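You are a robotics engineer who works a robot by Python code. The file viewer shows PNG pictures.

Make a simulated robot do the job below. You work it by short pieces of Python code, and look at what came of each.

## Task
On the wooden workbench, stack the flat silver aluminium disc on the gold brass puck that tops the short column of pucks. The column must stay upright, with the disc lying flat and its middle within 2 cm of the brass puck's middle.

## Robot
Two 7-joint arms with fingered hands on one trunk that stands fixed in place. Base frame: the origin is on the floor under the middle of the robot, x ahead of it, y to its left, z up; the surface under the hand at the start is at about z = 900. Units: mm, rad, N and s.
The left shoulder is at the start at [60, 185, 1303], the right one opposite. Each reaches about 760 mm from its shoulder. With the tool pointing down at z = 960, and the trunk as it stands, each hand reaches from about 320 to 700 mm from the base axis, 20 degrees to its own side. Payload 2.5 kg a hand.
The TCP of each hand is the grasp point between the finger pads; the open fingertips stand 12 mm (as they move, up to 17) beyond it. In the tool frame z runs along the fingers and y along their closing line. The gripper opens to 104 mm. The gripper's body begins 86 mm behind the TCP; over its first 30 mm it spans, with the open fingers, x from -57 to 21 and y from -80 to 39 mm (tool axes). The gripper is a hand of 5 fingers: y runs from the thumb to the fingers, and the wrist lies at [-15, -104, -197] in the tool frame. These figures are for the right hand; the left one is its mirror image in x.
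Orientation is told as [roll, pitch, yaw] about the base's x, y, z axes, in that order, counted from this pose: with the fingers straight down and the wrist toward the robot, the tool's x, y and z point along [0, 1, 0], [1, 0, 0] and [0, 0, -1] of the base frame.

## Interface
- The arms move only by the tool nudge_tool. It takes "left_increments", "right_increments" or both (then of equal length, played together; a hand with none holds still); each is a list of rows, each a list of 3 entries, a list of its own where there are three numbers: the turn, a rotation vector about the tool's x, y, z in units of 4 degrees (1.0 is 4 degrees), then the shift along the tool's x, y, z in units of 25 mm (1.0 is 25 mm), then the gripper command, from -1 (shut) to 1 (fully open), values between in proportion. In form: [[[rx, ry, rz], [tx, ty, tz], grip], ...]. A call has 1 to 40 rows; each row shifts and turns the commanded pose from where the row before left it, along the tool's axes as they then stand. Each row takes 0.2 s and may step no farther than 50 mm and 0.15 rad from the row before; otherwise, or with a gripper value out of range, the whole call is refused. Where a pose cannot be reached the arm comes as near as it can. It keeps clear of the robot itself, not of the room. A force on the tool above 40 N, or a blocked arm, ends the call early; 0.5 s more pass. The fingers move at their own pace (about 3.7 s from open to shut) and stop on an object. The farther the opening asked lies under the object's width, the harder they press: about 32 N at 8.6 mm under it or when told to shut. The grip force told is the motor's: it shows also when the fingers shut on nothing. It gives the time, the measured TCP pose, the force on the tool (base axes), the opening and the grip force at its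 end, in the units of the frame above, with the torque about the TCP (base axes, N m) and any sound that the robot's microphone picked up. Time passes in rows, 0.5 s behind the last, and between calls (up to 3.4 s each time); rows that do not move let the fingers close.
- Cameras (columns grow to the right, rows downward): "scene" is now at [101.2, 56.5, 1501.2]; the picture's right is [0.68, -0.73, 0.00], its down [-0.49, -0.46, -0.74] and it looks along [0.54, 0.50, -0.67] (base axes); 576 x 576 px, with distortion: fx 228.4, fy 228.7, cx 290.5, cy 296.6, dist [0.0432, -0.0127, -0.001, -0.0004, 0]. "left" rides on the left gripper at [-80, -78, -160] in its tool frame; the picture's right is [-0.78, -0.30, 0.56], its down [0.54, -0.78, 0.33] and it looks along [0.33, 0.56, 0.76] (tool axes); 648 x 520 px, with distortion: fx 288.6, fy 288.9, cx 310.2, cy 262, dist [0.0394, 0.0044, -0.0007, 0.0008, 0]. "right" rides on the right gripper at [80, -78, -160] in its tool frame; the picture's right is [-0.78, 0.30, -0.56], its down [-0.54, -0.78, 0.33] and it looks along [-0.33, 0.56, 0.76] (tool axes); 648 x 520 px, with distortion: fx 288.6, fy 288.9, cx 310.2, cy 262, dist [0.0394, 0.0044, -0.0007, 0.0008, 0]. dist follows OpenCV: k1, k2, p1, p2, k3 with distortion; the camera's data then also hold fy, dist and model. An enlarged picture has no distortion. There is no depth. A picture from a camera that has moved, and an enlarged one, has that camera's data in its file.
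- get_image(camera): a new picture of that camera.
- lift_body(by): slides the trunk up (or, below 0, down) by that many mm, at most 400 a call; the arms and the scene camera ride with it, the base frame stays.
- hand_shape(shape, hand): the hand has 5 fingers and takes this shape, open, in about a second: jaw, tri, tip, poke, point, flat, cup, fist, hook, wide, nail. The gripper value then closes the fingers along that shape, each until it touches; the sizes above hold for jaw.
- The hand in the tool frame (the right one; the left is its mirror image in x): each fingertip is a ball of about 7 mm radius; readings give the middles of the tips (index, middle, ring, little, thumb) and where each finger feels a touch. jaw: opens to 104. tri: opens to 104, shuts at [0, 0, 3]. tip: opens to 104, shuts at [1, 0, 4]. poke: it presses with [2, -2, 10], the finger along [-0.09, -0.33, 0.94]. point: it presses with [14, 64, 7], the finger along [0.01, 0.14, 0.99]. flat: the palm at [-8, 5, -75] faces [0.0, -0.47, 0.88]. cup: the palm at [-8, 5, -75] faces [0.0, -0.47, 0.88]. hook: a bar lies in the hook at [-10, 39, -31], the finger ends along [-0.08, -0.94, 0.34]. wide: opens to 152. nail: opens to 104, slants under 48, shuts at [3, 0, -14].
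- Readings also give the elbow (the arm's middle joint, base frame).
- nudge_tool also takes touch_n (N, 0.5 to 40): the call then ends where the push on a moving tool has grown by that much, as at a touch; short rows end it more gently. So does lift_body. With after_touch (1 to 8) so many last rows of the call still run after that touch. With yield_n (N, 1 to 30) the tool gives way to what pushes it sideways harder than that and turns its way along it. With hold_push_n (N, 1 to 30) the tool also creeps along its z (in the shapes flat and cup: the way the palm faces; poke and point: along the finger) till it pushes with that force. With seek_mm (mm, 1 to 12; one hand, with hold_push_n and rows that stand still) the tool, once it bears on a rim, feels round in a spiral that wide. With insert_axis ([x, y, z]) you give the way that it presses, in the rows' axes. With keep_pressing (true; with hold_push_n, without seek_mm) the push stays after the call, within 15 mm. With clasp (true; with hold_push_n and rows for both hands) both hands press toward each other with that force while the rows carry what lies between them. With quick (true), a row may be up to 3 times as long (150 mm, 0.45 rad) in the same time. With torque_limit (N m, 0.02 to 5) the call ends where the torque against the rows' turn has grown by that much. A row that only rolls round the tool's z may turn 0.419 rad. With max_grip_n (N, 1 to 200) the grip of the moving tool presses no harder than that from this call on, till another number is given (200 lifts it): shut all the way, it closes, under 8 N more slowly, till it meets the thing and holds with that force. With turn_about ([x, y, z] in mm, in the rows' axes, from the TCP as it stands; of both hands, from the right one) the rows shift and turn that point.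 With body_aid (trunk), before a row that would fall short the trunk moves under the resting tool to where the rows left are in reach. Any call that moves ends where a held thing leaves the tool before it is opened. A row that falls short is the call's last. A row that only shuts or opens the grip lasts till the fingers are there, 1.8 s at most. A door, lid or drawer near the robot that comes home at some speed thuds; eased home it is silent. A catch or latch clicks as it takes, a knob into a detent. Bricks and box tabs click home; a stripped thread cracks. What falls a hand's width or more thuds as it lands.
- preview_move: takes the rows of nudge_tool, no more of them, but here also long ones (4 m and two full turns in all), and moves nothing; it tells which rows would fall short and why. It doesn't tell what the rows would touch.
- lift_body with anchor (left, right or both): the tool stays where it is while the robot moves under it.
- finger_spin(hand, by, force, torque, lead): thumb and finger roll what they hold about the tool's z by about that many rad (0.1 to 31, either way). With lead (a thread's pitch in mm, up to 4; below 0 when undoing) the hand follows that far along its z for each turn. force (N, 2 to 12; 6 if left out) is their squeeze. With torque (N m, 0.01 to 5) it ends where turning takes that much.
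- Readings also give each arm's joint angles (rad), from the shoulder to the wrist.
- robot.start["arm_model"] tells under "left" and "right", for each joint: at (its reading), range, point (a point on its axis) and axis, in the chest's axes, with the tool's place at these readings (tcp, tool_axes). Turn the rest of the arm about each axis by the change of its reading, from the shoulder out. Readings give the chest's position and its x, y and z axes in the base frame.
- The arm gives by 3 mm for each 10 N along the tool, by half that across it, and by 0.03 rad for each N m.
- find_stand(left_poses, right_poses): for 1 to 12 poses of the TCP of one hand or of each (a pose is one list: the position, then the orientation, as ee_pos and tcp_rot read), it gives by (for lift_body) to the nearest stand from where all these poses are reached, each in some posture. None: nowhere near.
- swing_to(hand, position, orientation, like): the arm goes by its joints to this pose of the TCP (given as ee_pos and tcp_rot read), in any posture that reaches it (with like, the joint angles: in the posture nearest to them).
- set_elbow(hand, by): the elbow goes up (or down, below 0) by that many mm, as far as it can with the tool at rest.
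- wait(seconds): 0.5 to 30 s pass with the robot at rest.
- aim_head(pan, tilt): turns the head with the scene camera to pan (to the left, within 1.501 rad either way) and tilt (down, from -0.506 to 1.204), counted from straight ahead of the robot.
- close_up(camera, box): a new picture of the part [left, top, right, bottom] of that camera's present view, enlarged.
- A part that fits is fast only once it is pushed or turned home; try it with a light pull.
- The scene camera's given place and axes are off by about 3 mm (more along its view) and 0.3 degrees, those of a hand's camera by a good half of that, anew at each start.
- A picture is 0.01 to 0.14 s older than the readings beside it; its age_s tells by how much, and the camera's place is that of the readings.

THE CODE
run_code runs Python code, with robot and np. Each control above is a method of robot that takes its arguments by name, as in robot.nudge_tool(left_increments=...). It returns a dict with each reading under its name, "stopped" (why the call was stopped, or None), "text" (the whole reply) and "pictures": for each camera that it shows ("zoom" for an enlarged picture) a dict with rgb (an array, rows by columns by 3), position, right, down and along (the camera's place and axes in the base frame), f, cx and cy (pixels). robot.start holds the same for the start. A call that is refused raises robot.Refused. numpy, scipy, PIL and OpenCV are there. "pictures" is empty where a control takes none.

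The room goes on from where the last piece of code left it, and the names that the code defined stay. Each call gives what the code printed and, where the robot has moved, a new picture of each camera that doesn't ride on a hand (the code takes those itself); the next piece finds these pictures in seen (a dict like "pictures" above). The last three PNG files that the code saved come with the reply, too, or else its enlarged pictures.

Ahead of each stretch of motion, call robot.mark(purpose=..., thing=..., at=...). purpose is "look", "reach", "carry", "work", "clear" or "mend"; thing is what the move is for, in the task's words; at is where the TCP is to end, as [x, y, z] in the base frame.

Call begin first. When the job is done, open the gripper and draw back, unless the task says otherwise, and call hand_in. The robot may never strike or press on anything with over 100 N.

Request:
begin()

```text
The code runs in /workdir/runs/start0.
time_s: 0.0
left_ee_pos: [343.8, 404.1, 1212.8]
left_tcp_rot: [0.0, 0.0, 0.002]
left_wrist_force: [0.0, -0.5, 0.2]
left_torque: [-0.01, 0.0, 0.02]
left_finger_gap: 103.4
left_grip_force: 0.1
left_shape: jaw
left_fingertips: [[-6.8, 58.1, 3.3], [11.2, 58.3, 4.2], [28.5, 59.8, 0.0], [43.2, 56.8, -18.9], [-0.5, -58.8, 2.1]]
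left_joint angles: [-0.375, 1.262, 1.056, 2.028, 1.433, -1.655, 0.183]
left_elbow: [45.7, 447.8, 1238.2]
right_ee_pos: [438.0, 62.2, 1155.0]
right_tcp_rot: [0.002, 0.001, -0.002]
right_wrist_force: [0.3, -0.8, 0.5]
right_torque: [0.01, 0.0, -0.02]
right_finger_gap: 103.6
right_grip_force: 0.1
right_shape: jaw
right_fingertips: [[6.0, 58.0, 2.5], [-12.1, 58.9, 4.1], [-27.9, 58.9, 0.2], [-42.5, 57.2, -18.9], [0.0, -59.1, 1.1]]
right_joint angles: [1.799, 0.178, -1.628, 1.792, -2.0, 1.538, -1.506]
right_elbow: [323.3, -212.9, 1363.0]
trunk travel left (down, up): [-698.0, 242.0]
chest position: [0.6, 0.6, 1302.9]
chest axes: [[1.0, 0.0, 0.0], [0.0, 1.0, 0.0], [0.0, 0.0, 1.0]]
head pan, tilt: [0.745, 0.738]
at 0 s; pictures: scene
```

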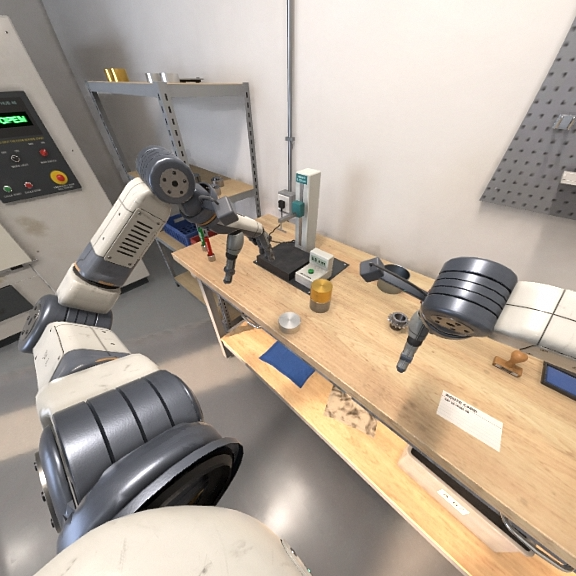

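```python
from PIL import Image
print(robot.start.keys())
s=robot.start['pictures']['scene']
print({k:v for k,v in s.items() if k!='rgb'})
z=robot.close_up(camera='scene',box=[260,255,356,351])
print(z['text'])
Z1=z['pictures']['zoom']
print({k:v for k,v in Z1.items() if k!='rgb'},Z1['rgb'].shape)
Image.fromarray(Z1['rgb']).save('z1.png')
L=robot.get_image(camera='left')['pictures']['left'];R=robot.get_image(camera='right')['pictures']['right']
Image.fromarray(L['rgb']).save('l.png');Image.fromarray(R['rgb']).save('r.png')
print({k:v for k,v in L.items() if k!='rgb'})
print({k:v for k,v in R.items() if k!='rgb'})
print(robot.start['arm_model'])
```

```text
dict_keys(['stopped', 'text', 'time_s', 'left_ee_pos', 'left_tcp_rot', 'left_wrist_force', 'left_torque', 'left_finger_gap', 'left_grip_force', 'left_shape', 'left_fingertips', 'left_joint angles', 'left_elbow', 'right_ee_pos', 'right_tcp_rot', 'right_wrist_force', 'right_torque', 'right_finger_gap', 'right_grip_force', 'right_shape', 'right_fingertips', 'right_joint angles', 'right_elbow', 'trunk travel left (down, up)', 'chest position', 'chest axes', 'head pan, tilt', 'pictures', 'arm_model'])
{'position': array([ 101.2,   56.5, 1501.2]), 'right': array([ 0.6786, -0.7345,  0.    ]), 'down': array([-0.4947, -0.457 , -0.7392]), 'along': array([ 0.5429,  0.5016, -0.6735]), 'f': 228.4, 'cx': 290.5, 'cy': 296.6, 'fy': 228.7, 'dist': array([ 0.0432, -0.0127, -0.001 , -0.0004,  0.    ]), 'model': 'radial', 'age_s': 0.047}
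6.01 times; it has an f, cx and cy of its own
{'position': array([ 101.2,   56.5, 1501.2]), 'right': array([ 0.6786, -0.7345,  0.    ]), 'down': array([-0.4947, -0.457 , -0.7392]), 'along': array([ 0.5429,  0.5016, -0.6735]), 'f': 1373.4, 'cx': 183.2, 'cy': 249.6, 'age_s': 0.047} (576, 576, 3)
{'position': array([ 265.5,  323.7, 1371.5]), 'right': array([-0.2953, -0.7762, -0.557 ]), 'down': array([-0.7764,  0.5348, -0.3337]), 'along': array([ 0.5569,  0.334 , -0.7605]), 'f': 288.6, 'cx': 310.2, 'cy': 262.0, 'fy': 288.9, 'dist': array([ 0.0394,  0.0044, -0.0007,  0.0008,  0.    ]), 'model': 'radial', 'age_s': 0.048}
{'position': array([ 359.4,  143.6, 1313.9]), 'right': array([ 0.2953, -0.7772,  0.5557]), 'down': array([-0.7781, -0.5332, -0.3321]), 'along': array([ 0.5544, -0.3342, -0.7621]), 'f': 288.6, 'cx': 310.2, 'cy': 262.0, 'fy': 288.9, 'dist': array([ 0.0394,  0.0044, -0.0007,  0.0008,  0.    ]), 'model': 'radial', 'age_s': 0.021}
{'left': {'at': [-0.37455, 1.26135, 1.05662, 2.02825, 1.43361, -1.6544, 0.18378], 'range': [[-1.15192, 2.96706], [-0.40143, 2.56563], [-2.56563, 2.56563], [0.03491, 2.51327], [-2.86234, 2.86234], [-2.00713, 2.00713], [-3.00197, 3.00197]], 'point': [[60.0, 126.2, 0.0], [60.0, 185.0, 0.0], [51.0, 262.1, -23.0], [45.1, 447.5, -64.7], [110.8, 451.7, -10.0], [240.2, 419.4, 106.1], [273.3, 419.4, 62.1]], 'axis': [[0.0, -1.0, 0.0], [0.9307, 0.0, -0.3658], [0.1114, -0.9525, 0.2835], [0.639, -0.1498, -0.7545], [-0.7321, 0.1828, -0.6563], [-0.1466, -0.983, -0.1103], [-0.6018, 0.0002, 0.7986]], 'slides': [False, False, False, False, False, False, False], 'tcp': [344.6, 404.4, -91.2], 'tool_axes': [[0.0007, 1.0, 0.0003], [1.0, -0.0007, 0.0], [0.0, 0.0003, -1.0]]}, 'right': {'at': [1.80013, 0.17733, -1.62857, 1.79228, -1.99945, 1.53781, -1.50604], 'range':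 [[-1.15192, 2.96706], [-0.40143, 2.56563], [-2.56563, 2.56563], [0.03491, 2.51327], [-2.86234, 2.86234], [-2.00713, 2.00713], [-3.00197, 3.00197]], 'point': [[60.0, -126.2, 0.0], [60.0, -185.0, 0.0], [137.6, -199.3, 18.1], [322.5, -213.0, 60.1], [339.5, -129.1, 59.0], [334.1, 47.2, 47.5], [367.2, 47.2, 3.6]], 'axis': [[0.0, -1.0, 0.0], [0.2273, 0.0, -0.9738], [0.9586, -0.1764, 0.2237], [-0.217, 0.0568, 0.9745], [-0.0305, 0.9974, -0.0649], [-0.7972, -0.0634, -0.6004], [0.6016, -0.0005, -0.7988]], 'slides': [False, False, False, False, False, False, False], 'tcp': [438.5, 62.2, -149.8], 'tool_axes': [[0.0013, 1.0, 0.0004], [1.0, -0.0013, -0.0003], [-0.0003, 0.0004, -1.0]]}}
at 0 s; pictures: z1.png, l.png, r.png
```

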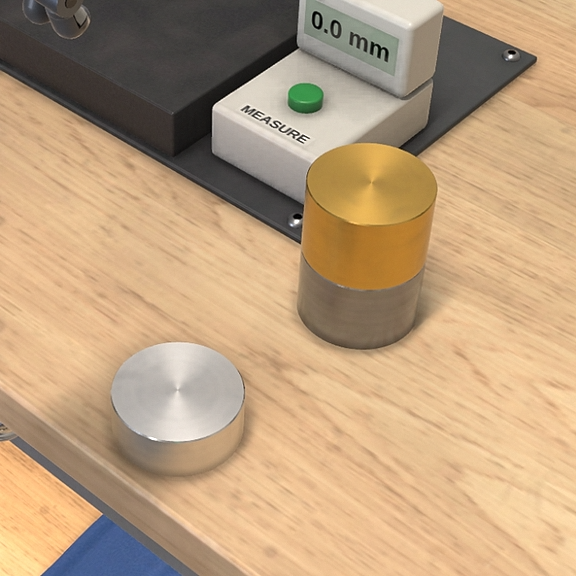

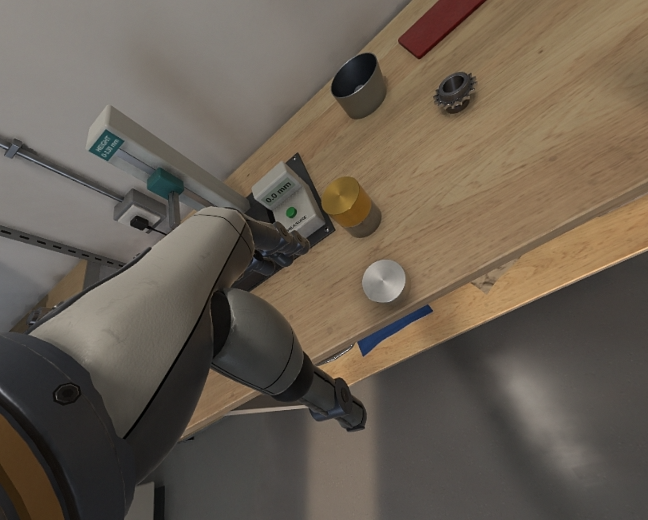

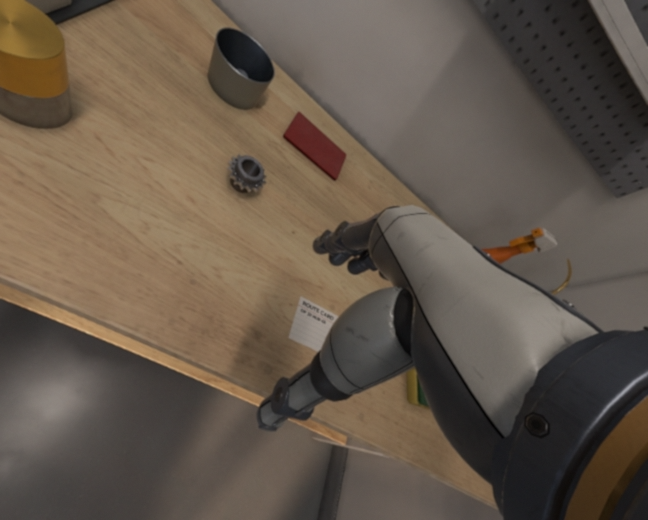

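```python
Z2=robot.close_up(camera='left',box=[300,165,450,315])['pictures']['zoom']
print({k:v for k,v in Z2.items() if k!='rgb'},Z2['rgb'].shape)
Image.fromarray(Z2['rgb']).save('z2.png')
Z3=robot.close_up(camera='right',box=[0,0,140,140])['pictures']['zoom']
print({k:v for k,v in Z3.items() if k!='rgb'},Z3['rgb'].shape)
Image.fromarray(Z3['rgb']).save('z3.png')
Z4=robot.close_up(camera='scene',box=[170,150,430,410])['pictures']['zoom']
Image.fromarray(Z4['rgb']).save('z4.png')
```

```text
{'position': array([ 265.5,  323.7, 1371.5]), 'right': array([-0.2953, -0.7762, -0.557 ]), 'down': array([-0.7764,  0.5348, -0.3337]), 'along': array([ 0.5569,  0.334 , -0.7605]), 'f': 1004.8, 'cx': 100.9, 'cy': 335.4, 'age_s': 0.048} (520, 648, 3)
{'position': array([ 359.4,  143.6, 1313.9]), 'right': array([ 0.2953, -0.7772,  0.5557]), 'down': array([-0.7781, -0.5332, -0.3321]), 'along': array([ 0.5544, -0.3342, -0.7621]), 'f': 1118.0, 'cx': 1210.2, 'cy': 967.2, 'age_s': 0.021} (520, 648, 3)
at 0 s; pictures: z2.png, z3.png, z4.png
```

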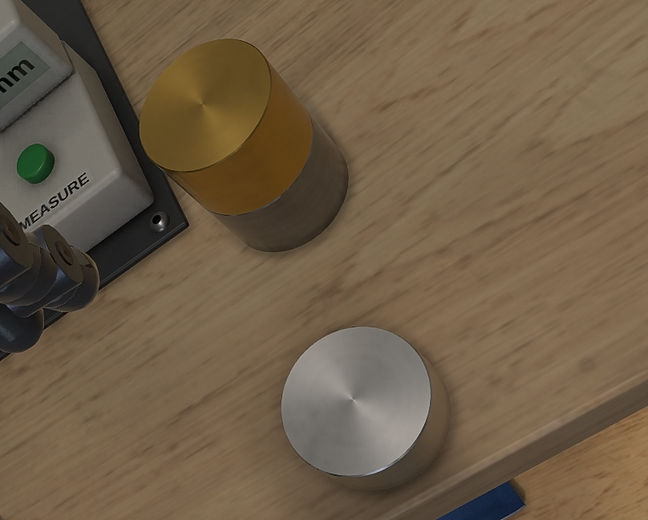

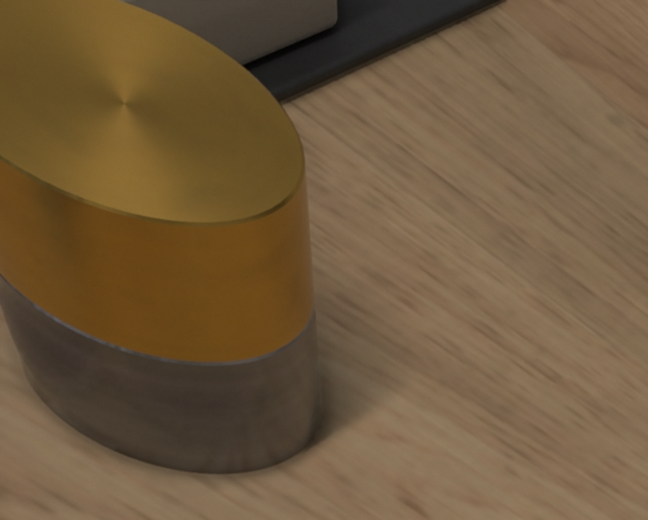

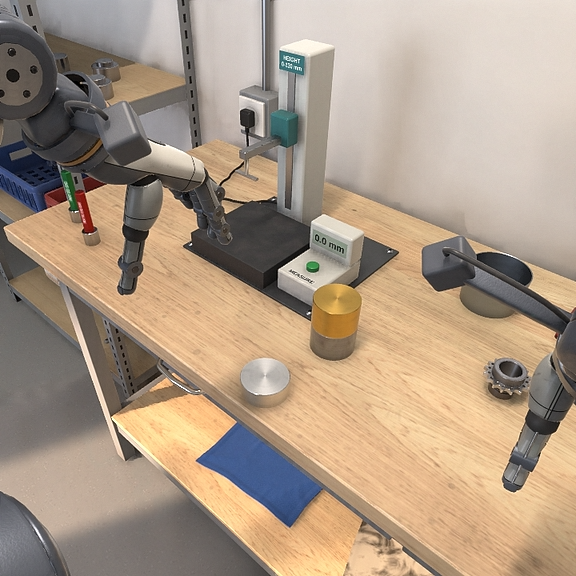

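```python
def ray(P,u,v):
    d=P['along']+P['right']*(u-P['cx'])/P['f']+P['down']*(v-P['cy'])/P.get('fy',P['f'])
    return P['position'],d/np.linalg.norm(d)
def tri(rs):
    A=np.zeros((3,3));b=np.zeros(3)
    for o,d in rs:
        M=np.eye(3)-np.outer(d,d);A+=M;b+=M@o
    p=np.linalg.solve(A,b)
    return p,[float(np.linalg.norm(np.cross(p-o,d))) for o,d in rs]
def onz(P,u,v,z):
    o,d=ray(P,u,v);return o+d*(z-o[2])/d[2]
def proj(P,p):
    q=np.asarray(p)-P['position'];w=q@P['along']
    return np.stack([P['cx']+P['f']*(q@P['right'])/w,P['cy']+P['f']*(q@P['down'])/w],-1)
D,e=tri([ray(Z1,177.5,389.5),ray(Z2,352.5,400)]);print(D,e)
B,e=tri([ray(Z1,372,183),ray(Z2,202.5,104),ray(Z3,124.5,103.5)]);print(B,e)
print(tri([ray(Z1,372,183),ray(Z2,202.5,104)]),tri([ray(Z2,202.5,104),ray(Z3,124.5,103.5)]))
for P,pts,C in [(Z1,[(111,392),(244,391),(178,342),(178,441)],D),(Z2,[(281,408),(431,395),(360,326),(352,476)],D),(Z1,[(306,182),(437,186),(372,143),(372,225)],B),(Z2,[(139,125),(271,85),(228,39),(180,172)],B)]:
    print([round(float(np.linalg.norm(onz(P,u,v,C[2])-C)),1) for u,v in pts])
from PIL import ImageDraw
def over(P,circles,name,sc=2):
    im=Image.fromarray(P['rgb']).resize((P['rgb'].shape[1]*sc,P['rgb'].shape[0]*sc),Image.BICUBIC);d=ImageDraw.Draw(im)
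    t=np.linspace(0,2*np.pi,90)
    for c,r,col in circles:
        pts=proj(P,np.array(c)+np.stack([r*np.cos(t),r*np.sin(t),0*t],1))
        for u,v in pts: d.ellipse([(u+.5)*sc-1,(v+.5)*sc-1,(u+.5)*sc+.5,(v+.5)*sc+.5],fill=col)
    im.save(name)
```

```text
[474.72555982 407.07714652 928.42345419] [0.9724532828586254, 0.9724532828586107]
[ 617.2412488   389.11221825 1003.09283787] [2.0430872315979958, 0.5592530985304008, 1.6177990163820795]
(array([622.8260104 , 390.65907838, 997.1376171 ]), [0.16807118500095278, 0.1680711850011178]) (array([ 615.6480182 ,  389.35983508, 1004.99317044]), [0.3988700154427637, 0.39887001544278106])
[36.1, 37.8, 37.3, 36.3]
[36.9, 37.5, 36.7, 38.0]
[36.0, 38.4, 35.5, 38.1]
[37.4, 36.7, 36.0, 37.9]
at 0 s; pictures: none, as the robot has not moved
```

```python
for P,n in [(Z1,'o1.png'),(Z2,'o2.png'),(Z3,'o3.png')]:
    over(P,[(D,37,'red'),((D[0],D[1],900),37,'blue'),(B,37,'red'),((B[0],B[1],900),37,'blue'),((B[0],B[1],951),37,'green')],n)
```

```text
at 0 s; pictures: o1.png, o2.png, o3.png
```

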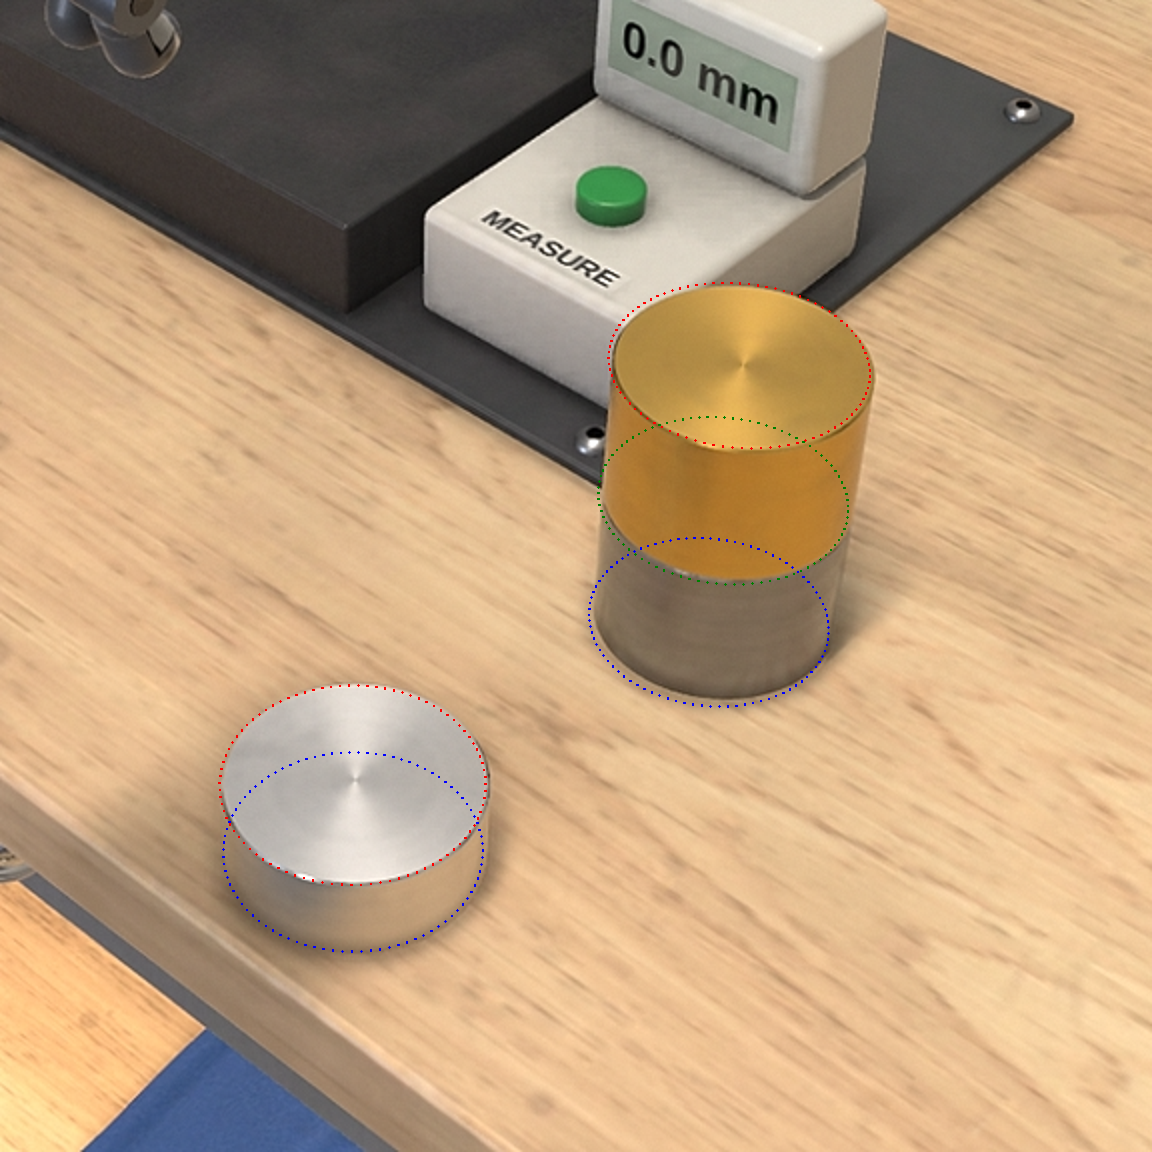

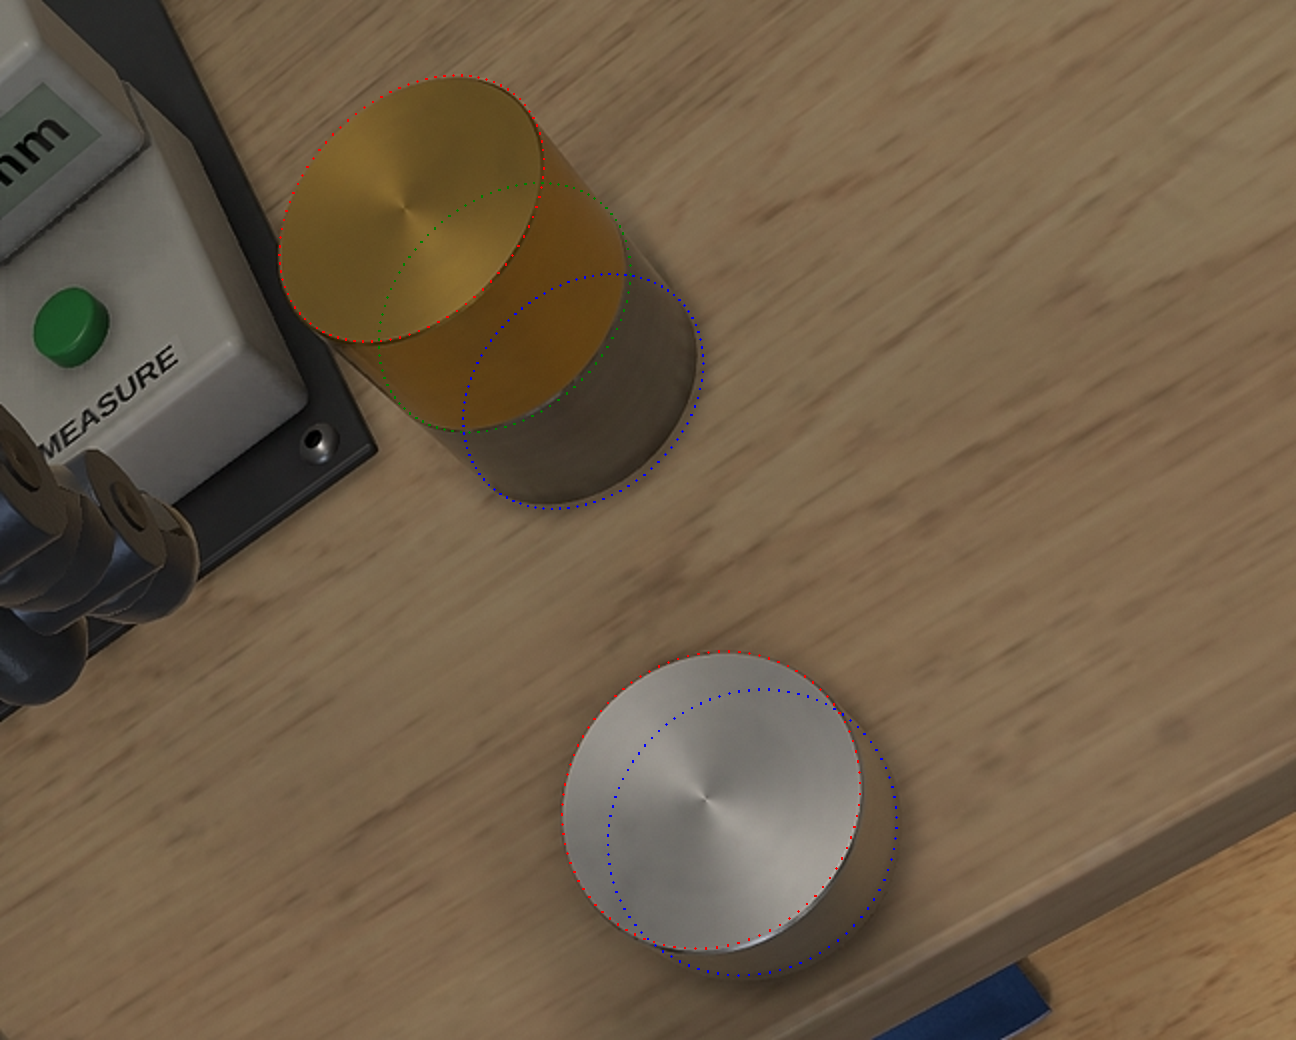

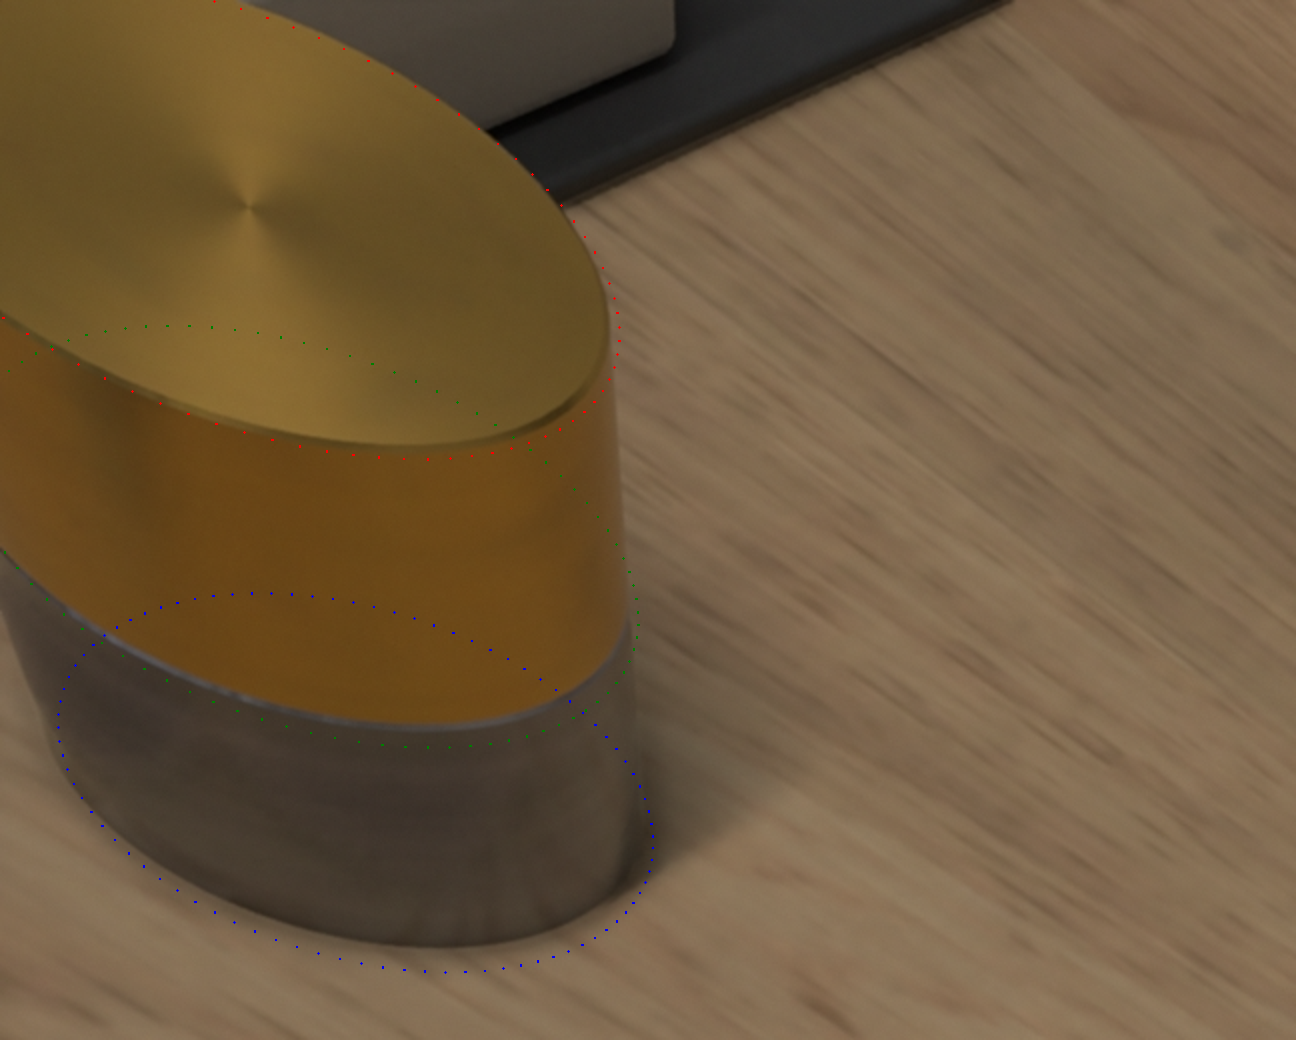

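```python
from scipy.spatial.transform import Rotation as Rot
print('button',tri([ray(Z1,305.5,94),ray(Z2,33,162)]))
print('plate corner',onz(Z2,188,225,903),'box corner',onz(Z2,152,200,904),'box far',onz(Z1,428,125,904))
for z in (990,1000,1010): print(z,onz(Z4,363,232,z),onz(Z4,352,242,z))
R0=np.array([[0,1,0],[1,0,0],[0,0,-1.]]).T
def Rof(rpy): return Rot.from_euler('xyz',rpy).as_matrix()@R0
def rows_from(p0,R_0,poses):
    rows=[];p=np.array(p0,float);Rm=R_0
    for q,Rq,g in poses:
        rv=Rot.from_matrix(Rm.T@Rq).as_rotvec()/np.radians(4)
        t=Rm.T@(np.array(q)-p)/25
        rows.append([rv.tolist(),t.tolist(),float(g)]);p=np.array(q,float);Rm=Rq
    return rows
st=robot.start
for yaw in (0,0.2,0.35,0.5):
    Ry=Rof([0,0,yaw])
    rows=rows_from(st['left_ee_pos'],Rof(st['left_tcp_rot']),[([475,407,990],Ry,1),([475,407,919],Ry,1),([480,407,1050],Ry,1),([618,389,1050],Ry,1),([618,389,1018],Ry,1),([618,389,1090],Ry,1)])
    print(yaw,robot.preview_move(left_increments=rows)['text'])
```

```text
button (array([710.4892545 , 507.67580523, 955.6473402 ]), [0.4486264961106765, 0.4486264961105601])
plate corner [639.64017994 449.88195954 903.        ] box corner [671.81446573 463.51118068 904.        ] box far [799.14206592 462.36314149 904.        ]
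990 [816.6615145  477.09167913 990.        ] [775.84190614 472.47775941 990.        ]
1000 [ 802.66578847  468.86414237 1000.        ] [ 762.64468576  464.3404793  1000.        ]
1010 [ 788.67006245  460.63660561 1010.        ] [ 749.44746537  456.20319919 1010.        ]
0 every row is in reach
left fingertips at the last pose, as now bent (base frame): [[677.0, 382.0, 1086.0], [678.0, 399.0, 1085.0], [679.0, 416.0, 1089.0], [676.0, 431.0, 1108.0], [560.0, 389.0, 1087.0]]
0.2 every row is in reach
left fingertips at the last pose, as now bent (base frame): [[677.0, 394.0, 1086.0], [675.0, 411.0, 1085.0], [672.0, 428.0, 1089.0], [666.0, 442.0, 1108.0], [561.0, 377.0, 1087.0]]
0.35 every row is in reach
left fingertips at the last pose, as now bent (base frame): [[675.0, 403.0, 1086.0], [671.0, 419.0, 1085.0], [666.0, 435.0, 1089.0], [658.0, 448.0, 1108.0], [563.0, 369.0, 1087.0]]
0.5 every row is in reach
left fingertips at the last pose, as now bent (base frame): [[673.0, 411.0, 1086.0], [665.0, 426.0, 1085.0], [658.0, 442.0, 1089.0], [648.0, 453.0, 1108.0], [567.0, 360.0, 1087.0]]
at 0 s; pictures: scene
```

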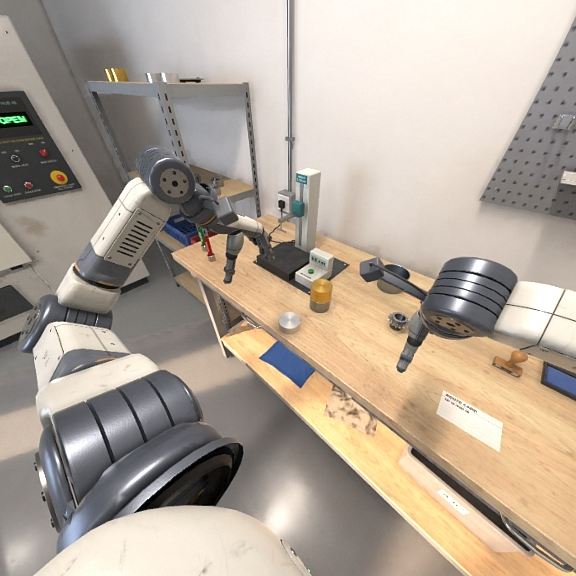

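```python
YAW=0.25
RG=Rof([0,0,YAW])
robot.mark(purpose='reach',thing='flat silver aluminium disc',at=[475,407,919])
r=robot.hand_shape(shape='tri',hand='left')
print(r['text'])
def bez(P,t):
    P=[np.array(p,float) for p in P]
    while len(P)>1: P=[a*(1-t)+b*t for a,b in zip(P,P[1:])]
    return P[0]
def ease(n): 
    t=np.arange(1,n+1)/n
    return 0.25*t+0.75*(3*t**2-2*t**3)
p0=np.array(r['left_ee_pos']);Ra=Rof(r['left_tcp_rot'])
rv=Rot.from_matrix(Ra.T@RG).as_rotvec()
pre=np.array([475,407,975.])
poses=[(bez([p0,[475,407,1090],pre],s),Ra@Rot.from_rotvec(rv*s).as_matrix(),1) for s in ease(12)]
rows=rows_from(p0,Ra,poses)
print(max(np.linalg.norm(x[1])*25 for x in rows))
r=robot.nudge_tool(left_increments=rows)
print(r['text'])
L=robot.get_image(camera='left')['pictures']['left'];Image.fromarray(L['rgb']).save('l.png')
print(proj(L,D),proj(L,B))
```

```text
time_s: 0.9
left_ee_pos: [343.8, 404.1, 1212.9]
left_tcp_rot: [0.0, 0.0, 0.002]
left_wrist_force: [0.0, 0.1, -0.6]
left_torque: [-0.01, 0.03, 0.05]
left_finger_gap: 101.9
left_grip_force: 0.1
left_shape: tri
left_fingertips: [[-7.5, 58.3, 2.7], [9.7, 58.8, 3.7], [23.8, -8.2, -49.8], [35.7, -9.0, -54.3], [-0.5, -58.8, 2.1]]
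left_joint angles: [-0.375, 1.262, 1.056, 2.028, 1.433, -1.655, 0.183]
left_elbow: [45.7, 447.8, 1238.2]
right_ee_pos: [438.0, 62.2, 1155.0]
right_tcp_rot: [0.002, 0.001, -0.002]
right_wrist_force: [0.4, -0.5, 0.7]
right_torque: [-0.01, 0.03, -0.02]
right_finger_gap: 103.6
right_grip_force: 0.1
right_shape: jaw
right_fingertips: [[6.0, 58.0, 2.5], [-12.1, 58.9, 4.1], [-27.9, 58.9, 0.2], [-42.5, 57.2, -18.9], [0.0, -59.1, 1.1]]
right_joint angles: [1.799, 0.178, -1.628, 1.792, -2.0, 1.538, -1.506]
right_elbow: [323.3, -212.9, 1363.0]
trunk travel left (down, up): [-698.0, 242.0]
chest position: [0.6, 0.6, 1302.9]
chest axes: [[1.0, 0.0, 0.0], [0.0, 1.0, 0.0], [0.0, 0.0, 1.0]]
head pan, tilt: [0.745, 0.738]
32.29836689666783
time_s: 3.8
left_ee_pos: [476.0, 407.6, 974.4]
left_tcp_rot: [0.0, 0.003, 0.243]
left_wrist_force: [0.4, 0.4, 0.7]
left_torque: [0.01, 0.0, 0.01]
left_finger_gap: 101.9
left_grip_force: 0.0
left_shape: tri
left_fingertips: [[-7.5, 58.3, 2.7], [9.7, 58.8, 3.7], [25.2, -7.1, -55.0], [36.6, -8.1, -62.6], [0.0, -60.2, 2.5]]
left_joint angles: [-1.096, 2.011, 0.387, 1.593, 0.944, -0.379, 1.237]
left_elbow: [176.5, 426.3, 1344.6]
right_ee_pos: [438.1, 62.2, 1155.4]
right_tcp_rot: [0.002, 0.001, -0.002]
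right_wrist_force: [0.1, 0.8, 0.4]
right_torque: [-0.01, -0.02, 0.03]
right_finger_gap: 103.6
right_grip_force: 0.0
right_shape: jaw
right_fingertips: [[6.0, 58.0, 2.5], [-12.1, 58.9, 4.1], [-27.9, 58.9, 0.2], [-42.5, 57.2, -18.9], [0.0, -59.1, 1.1]]
right_joint angles: [1.801, 0.176, -1.628, 1.792, -2.0, 1.538, -1.506]
right_elbow: [321.0, -211.7, 1363.6]
left joints allow a turn about the tool's z of: [0.175, -1.047]
trunk travel left (down, up): [-698.0, 242.0]
chest position: [0.6, 0.6, 1303.0]
chest axes: [[1.0, 0.0, 0.0], [0.0, 1.0, 0.0], [0.0, 0.0, 1.0]]
head pan, tilt: [0.745, 0.738]
[347.0065381  326.45697602] [294.58140162 127.05823263]
at 4 s; pictures: scene, l.png
```

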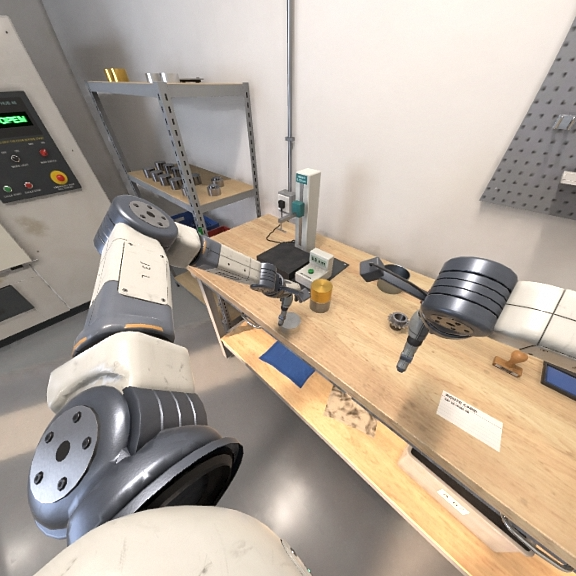

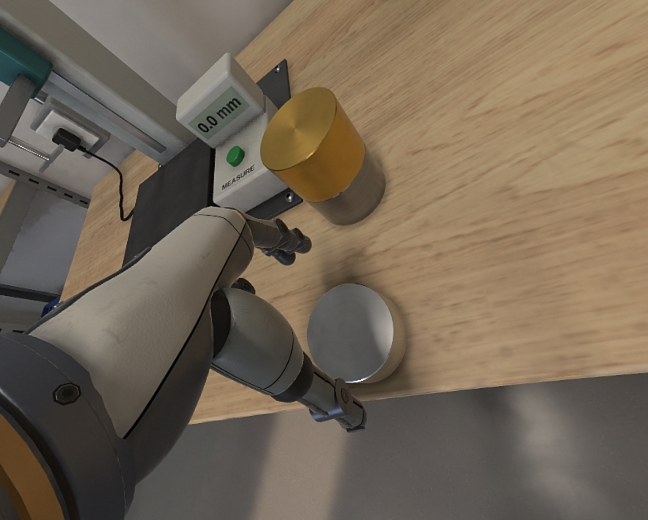

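```python
Z5=robot.close_up(camera='left',box=[285,270,425,400])['pictures']['zoom']
Z6=robot.close_up(camera='left',box=[245,75,405,235])['pictures']['zoom']
over(Z5,[(D,37,'red'),((D[0],D[1],900),37,'blue'),(D,.2,'red')],'o1.png')
over(Z6,[(B,37,'red'),(B,.2,'red'),((B[0],B[1],900),37,'blue')],'o2.png')
rows=rows_from(r['left_ee_pos'],Rof(r['left_tcp_rot']),[([475,407,919],RG,1),([480,407,1000],RG,1),([520,402,1050],RG,1),([618,389,1050],RG,1),([618,389,1018],RG,1),([618,389,1090],RG,1)])
print(robot.preview_move(left_increments=rows)['text'])
```

```text
left hand would fall short: row 1, 4, 5, 6 (row 1: joint 1 at its end (1 is at the shoulder); short by 23.0 mm and 0.0 rad; another posture of the arm reaches the last pose; with body_aid the robot looks for a place from which the rows are in reach)
left fingertips at the last pose, as now bent (base frame): [[676.0, 396.0, 1087.0], [672.0, 413.0, 1086.0], [604.0, 412.0, 1145.0], [601.0, 422.0, 1152.0], [560.0, 374.0, 1088.0]]
at 4 s; pictures: scene, o1.png, o2.png
```

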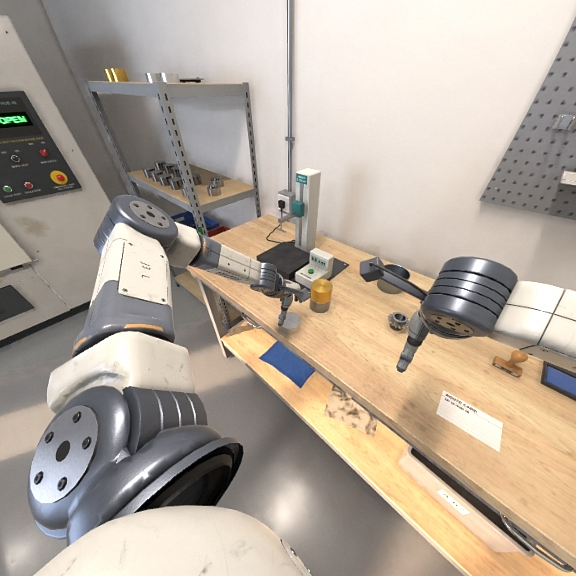

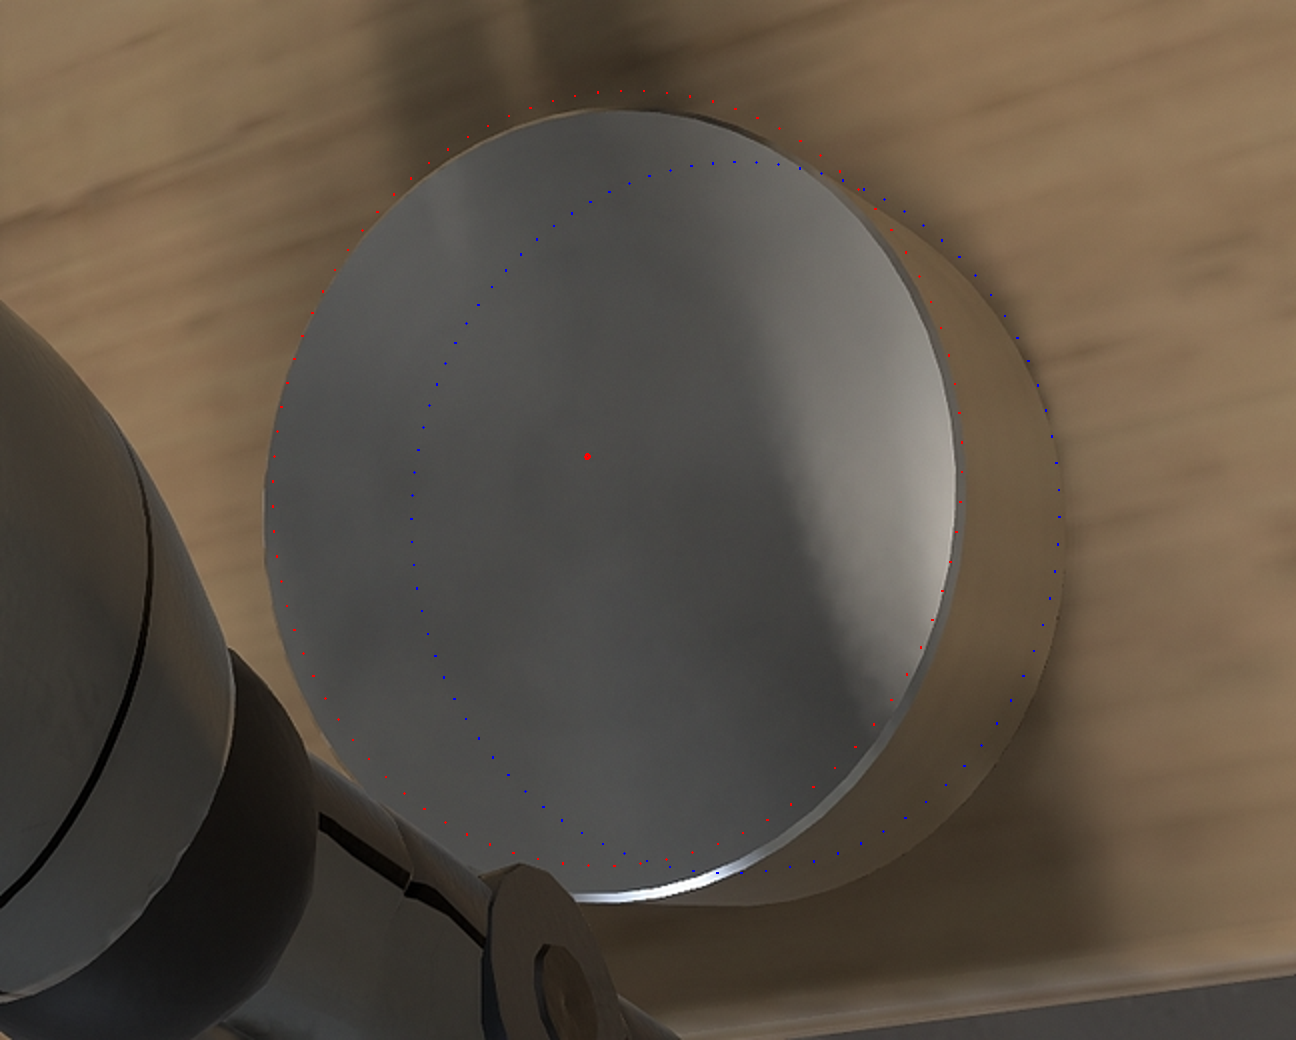

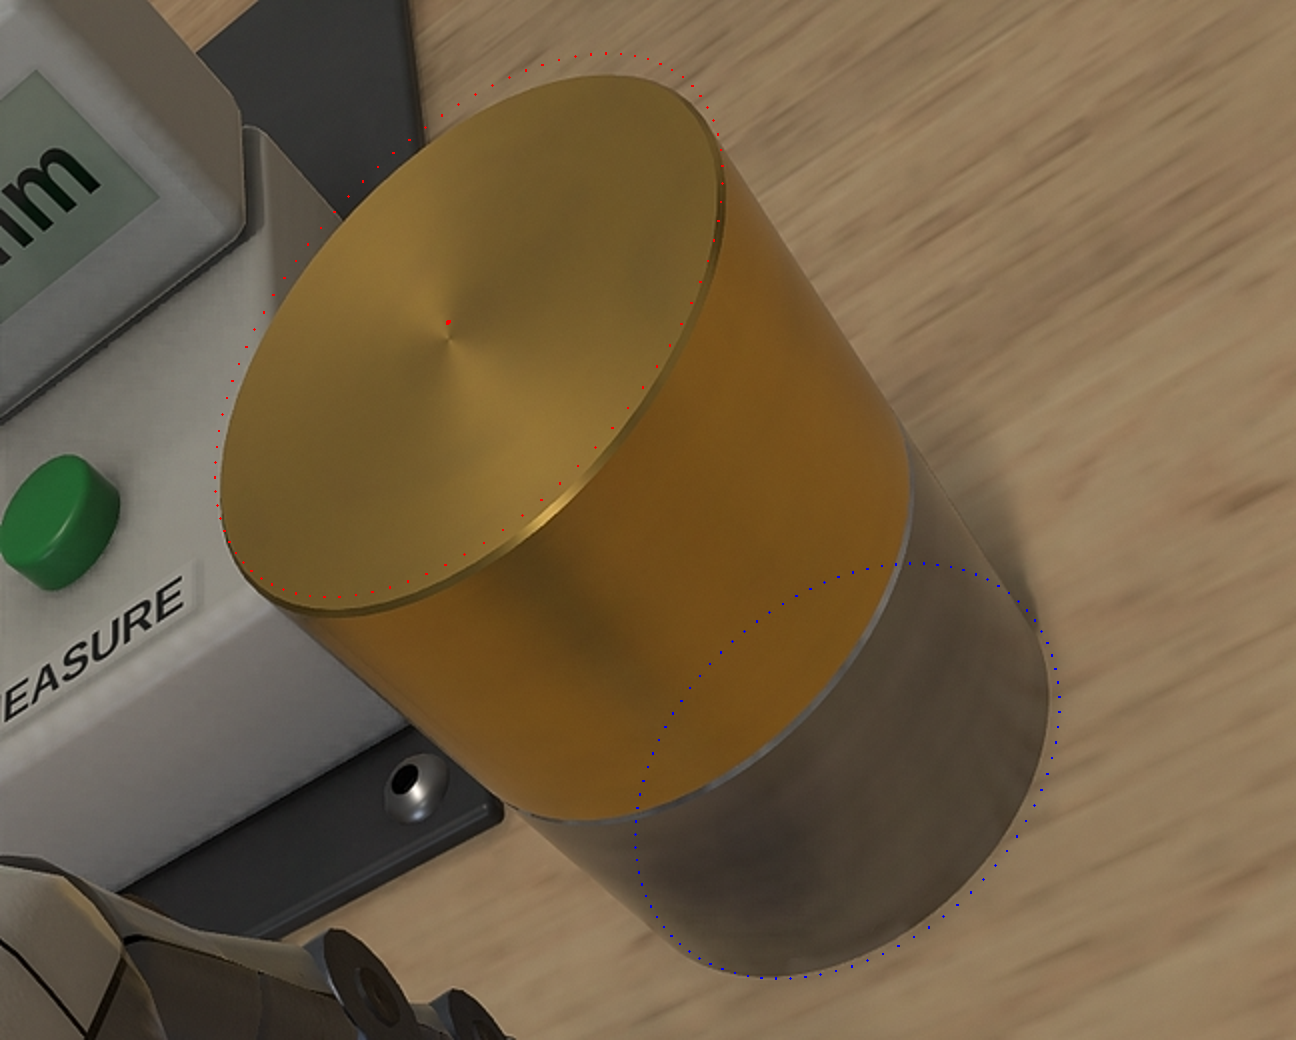

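```python
from scipy.optimize import least_squares
B2,e=tri([ray(Z2,202.5,104),ray(Z3,124.5,103.5),ray(Z6,224,168.5)]);print(B2,e)
B2,e=tri([ray(Z1,372,183),ray(Z2,202.5,104),ray(Z3,124.5,103.5),ray(Z6,224,168.5),ray(Z6,224,168.5)]);print(B2,e)
obs=[(Z5,np.array([(264,510),(610,107),(965,490),(610,903),(360,240),(860,785),(870,215),(300,690)])/2-.5),(Z2,np.array([(281,408),(431,395),(360,326),(352,476)])),(Z1,np.array([(111,392),(244,391),(178,342),(178,441)]))]
f=lambda x:[np.linalg.norm(onz(P,u,v,x[2])[:2]-x[:2])-x[3] for P,pts in obs for u,v in pts]
s=least_squares(f,[475,407,928,37]);print(s.x,np.round(s.fun,1))
D2=s.x[:3];RD=s.x[3]
g=lambda z:[np.linalg.norm(onz(Z5,u/2-.5,v/2-.5,z[0])[:2]-D2[:2])-RD for u,v in [(1065,540),(995,765),(900,857),(760,905),(985,295)]]
s=least_squares(g,[900]);print(s.x,s.fun)
am=robot.start['arm_model']['left']
def fk(q):
    T=np.eye(4);pts=[]
    for i in range(7):
        a=np.array(am['axis'][i]);a=a/np.linalg.norm(a);p=np.array(am['point'][i])
        pts.append((T@np.r_[p,1])[:3])
        Rm=Rot.from_rotvec(a*(q[i]-am['at'][i])).as_matrix();M=np.eye(4);M[:3,:3]=Rm;M[:3,3]=p-Rm@p;T=T@M
    c=np.array([0.6,0.6,1303])
    return (T@np.r_[am['tcp'],1])[:3]+c,T[:3,:3]@np.array(am['tool_axes']).T,np.array(pts)+c
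q0=np.array(r['left_joint angles']);print(fk(q0)[0],fk(q0)[2][3])
def ik(p,Rm,ez,q):
    def f(q):
        a,b,c=fk(q);return np.r_[a-p,300*Rot.from_matrix(Rm.T@b).as_rotvec(),0.3*(c[3][2]-ez)]
    s=least_squares(f,q);return s.x,s.cost
for p in ([476,407,974],[473,407,919],[616,389,1045],[616,389,1018]):
    q=q0
    for ez in (1340,1300,1260,1220,1180,1150,1120):
        q,c=ik(np.array(p),RG,ez,q);print(p,ez,np.round(q,2),round(c,1),np.round(fk(q)[2][3]))
```

```text
[ 616.96137217  390.12658524 1002.79341819] [0.5253222347558741, 1.0778024142758338, 1.0305817828057704]
[ 618.65135176  390.33680245 1001.06371245] [2.1412412128429974, 0.41961761247586526, 1.9087143035366163, 0.6661118376922476, 0.6661118376922476]
[471.95381471 405.52532446 932.67408007  36.86302161] [ 0.3 -0.5 -0.4  0.7 -0.   0.6 -0.3  0.4  0.6 -0.7 -0.3  0.5 -1.7  1.5
 -0.6 -0.1]
[903.97352451] [-0.37663545  0.11372289  0.40853255  0.60472402 -0.17712691]
[476.5125553  408.46945197 973.5733385 ] [ 177.49212578  426.6607206  1342.26464977]
[476, 407, 974] 1340 [-1.1   2.    0.41  1.6   0.93 -0.4   1.25] 0.0 [ 175.  428. 1340.]
[476, 407, 974] 1300 [-1.48  1.84  0.96  1.6   0.96 -0.57  0.99] 0.0 [ 149.  442. 1300.]
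[476, 407, 974] 1260 [-2.18  1.81  1.83  1.6   0.94 -0.72  0.81] 0.0 [ 131.  444. 1260.]
[476, 407, 974] 1220 [-2.69  1.9   2.49  1.6   0.88 -0.86  0.66] 0.0 [ 118.  437. 1220.]
[476, 407, 974] 1180 [-2.89  2.06  2.85  1.6   0.8  -0.99  0.51] 0.0 [ 112.  421. 1180.]
[476, 407, 974] 1150 [-2.95  2.2   3.03  1.6   0.73 -1.09  0.38] 0.0 [ 111.  403. 1150.]
[476, 407, 974] 1120 [-2.95  2.36  3.2   1.6   0.63 -1.19  0.24] 0.0 [ 116.  377. 1120.]
[473, 407, 919] 1340 [-1.25  2.27  0.15  1.49  0.05 -0.23  2.42] 0.0 [ 234.  390. 1340.]
[473, 407, 919] 1300 [-1.47  2.    0.67  1.49  0.7  -0.36  1.41] 0.0 [ 185.  426. 1300.]
[473, 407, 919] 1260 [-1.96  1.89  1.37  1.49  0.81 -0.51  1.04] 0.0 [ 154.  436. 1260.]
[473, 407, 919] 1220 [-2.53  1.92  2.12  1.49  0.81 -0.65  0.8 ] 0.0 [ 132.  433. 1220.]
[473, 407, 919] 1180 [-2.84  2.05  2.61  1.49  0.77 -0.79  0.6 ] 0.0 [ 116.  420. 1180.]
[473, 407, 919] 1150 [-2.95  2.18  2.86  1.49  0.71 -0.88  0.45] 0.0 [ 110.  404. 1150.]
[473, 407, 919] 1120 [-2.99  2.34  3.07  1.49  0.63 -0.99  0.29] 0.0 [ 108.  379. 1120.]
[616, 389, 1045] 1340 [-1.32  2.43  0.65  0.91  1.98 -0.52  0.39] 0.0 [ 271.  352. 1340.]
[616, 389, 1045] 1300 [-1.55  2.31  1.24  0.91  1.5  -0.73  0.45] 0.0 [ 257.  372. 1300.]
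[616, 389, 1045] 1260 [-1.82  2.3   1.81  0.91  1.17 -0.91  0.4 ] 0.0 [ 251.  373. 1260.]
[616, 389, 1045] 1220 [-2.05  2.4   2.37  0.91  0.85 -1.07  0.27] 0.0 [ 252.  358. 1220.]
[616, 389, 1045] 1180 [-2.19  2.65  3.06  0.91  0.36 -1.24  0.01] 0.0 [ 267.  311. 1180.]
[616, 389, 1045] 1150 [-2.2   2.81  3.37  0.94  0.09 -1.28 -0.15] 21.3 [ 277.  278. 1170.]
[616, 389, 1045] 1120 [-2.22  2.81  3.38  0.97  0.09 -1.29 -0.15] 108.8 [ 275.  277. 1165.]
[616, 389, 1018] 1340 [-1.33  2.56  0.34  0.87  2.44 -0.37  0.2 ] 0.0 [ 287.  329. 1340.]
[616, 389, 1018] 1300 [-1.54  2.36  1.05  0.87  1.64 -0.6   0.45] 0.0 [ 265.  363. 1300.]
[616, 389, 1018] 1260 [-1.8   2.32  1.65  0.87  1.26 -0.79  0.42] 0.0 [ 254.  370. 1260.]
[616, 389, 1018] 1220 [-2.04  2.39  2.23  0.87  0.93 -0.96  0.3 ] 0.0 [ 251.  359. 1220.]
[616, 389, 1018] 1180 [-2.21  2.59  2.87  0.87  0.5  -1.13  0.09] 0.0 [ 258.  324. 1180.]
[616, 389, 1018] 1150 [-2.23  2.82  3.38  0.89  0.1  -1.2  -0.16] 9.6 [ 274.  277. 1163.]
[616, 389, 1018] 1120 [-2.25  2.82  3.39  0.93  0.1  -1.21 -0.16] 78.9 [ 271.  275. 1158.]
at 4 s; pictures: none, as the robot has not moved
```

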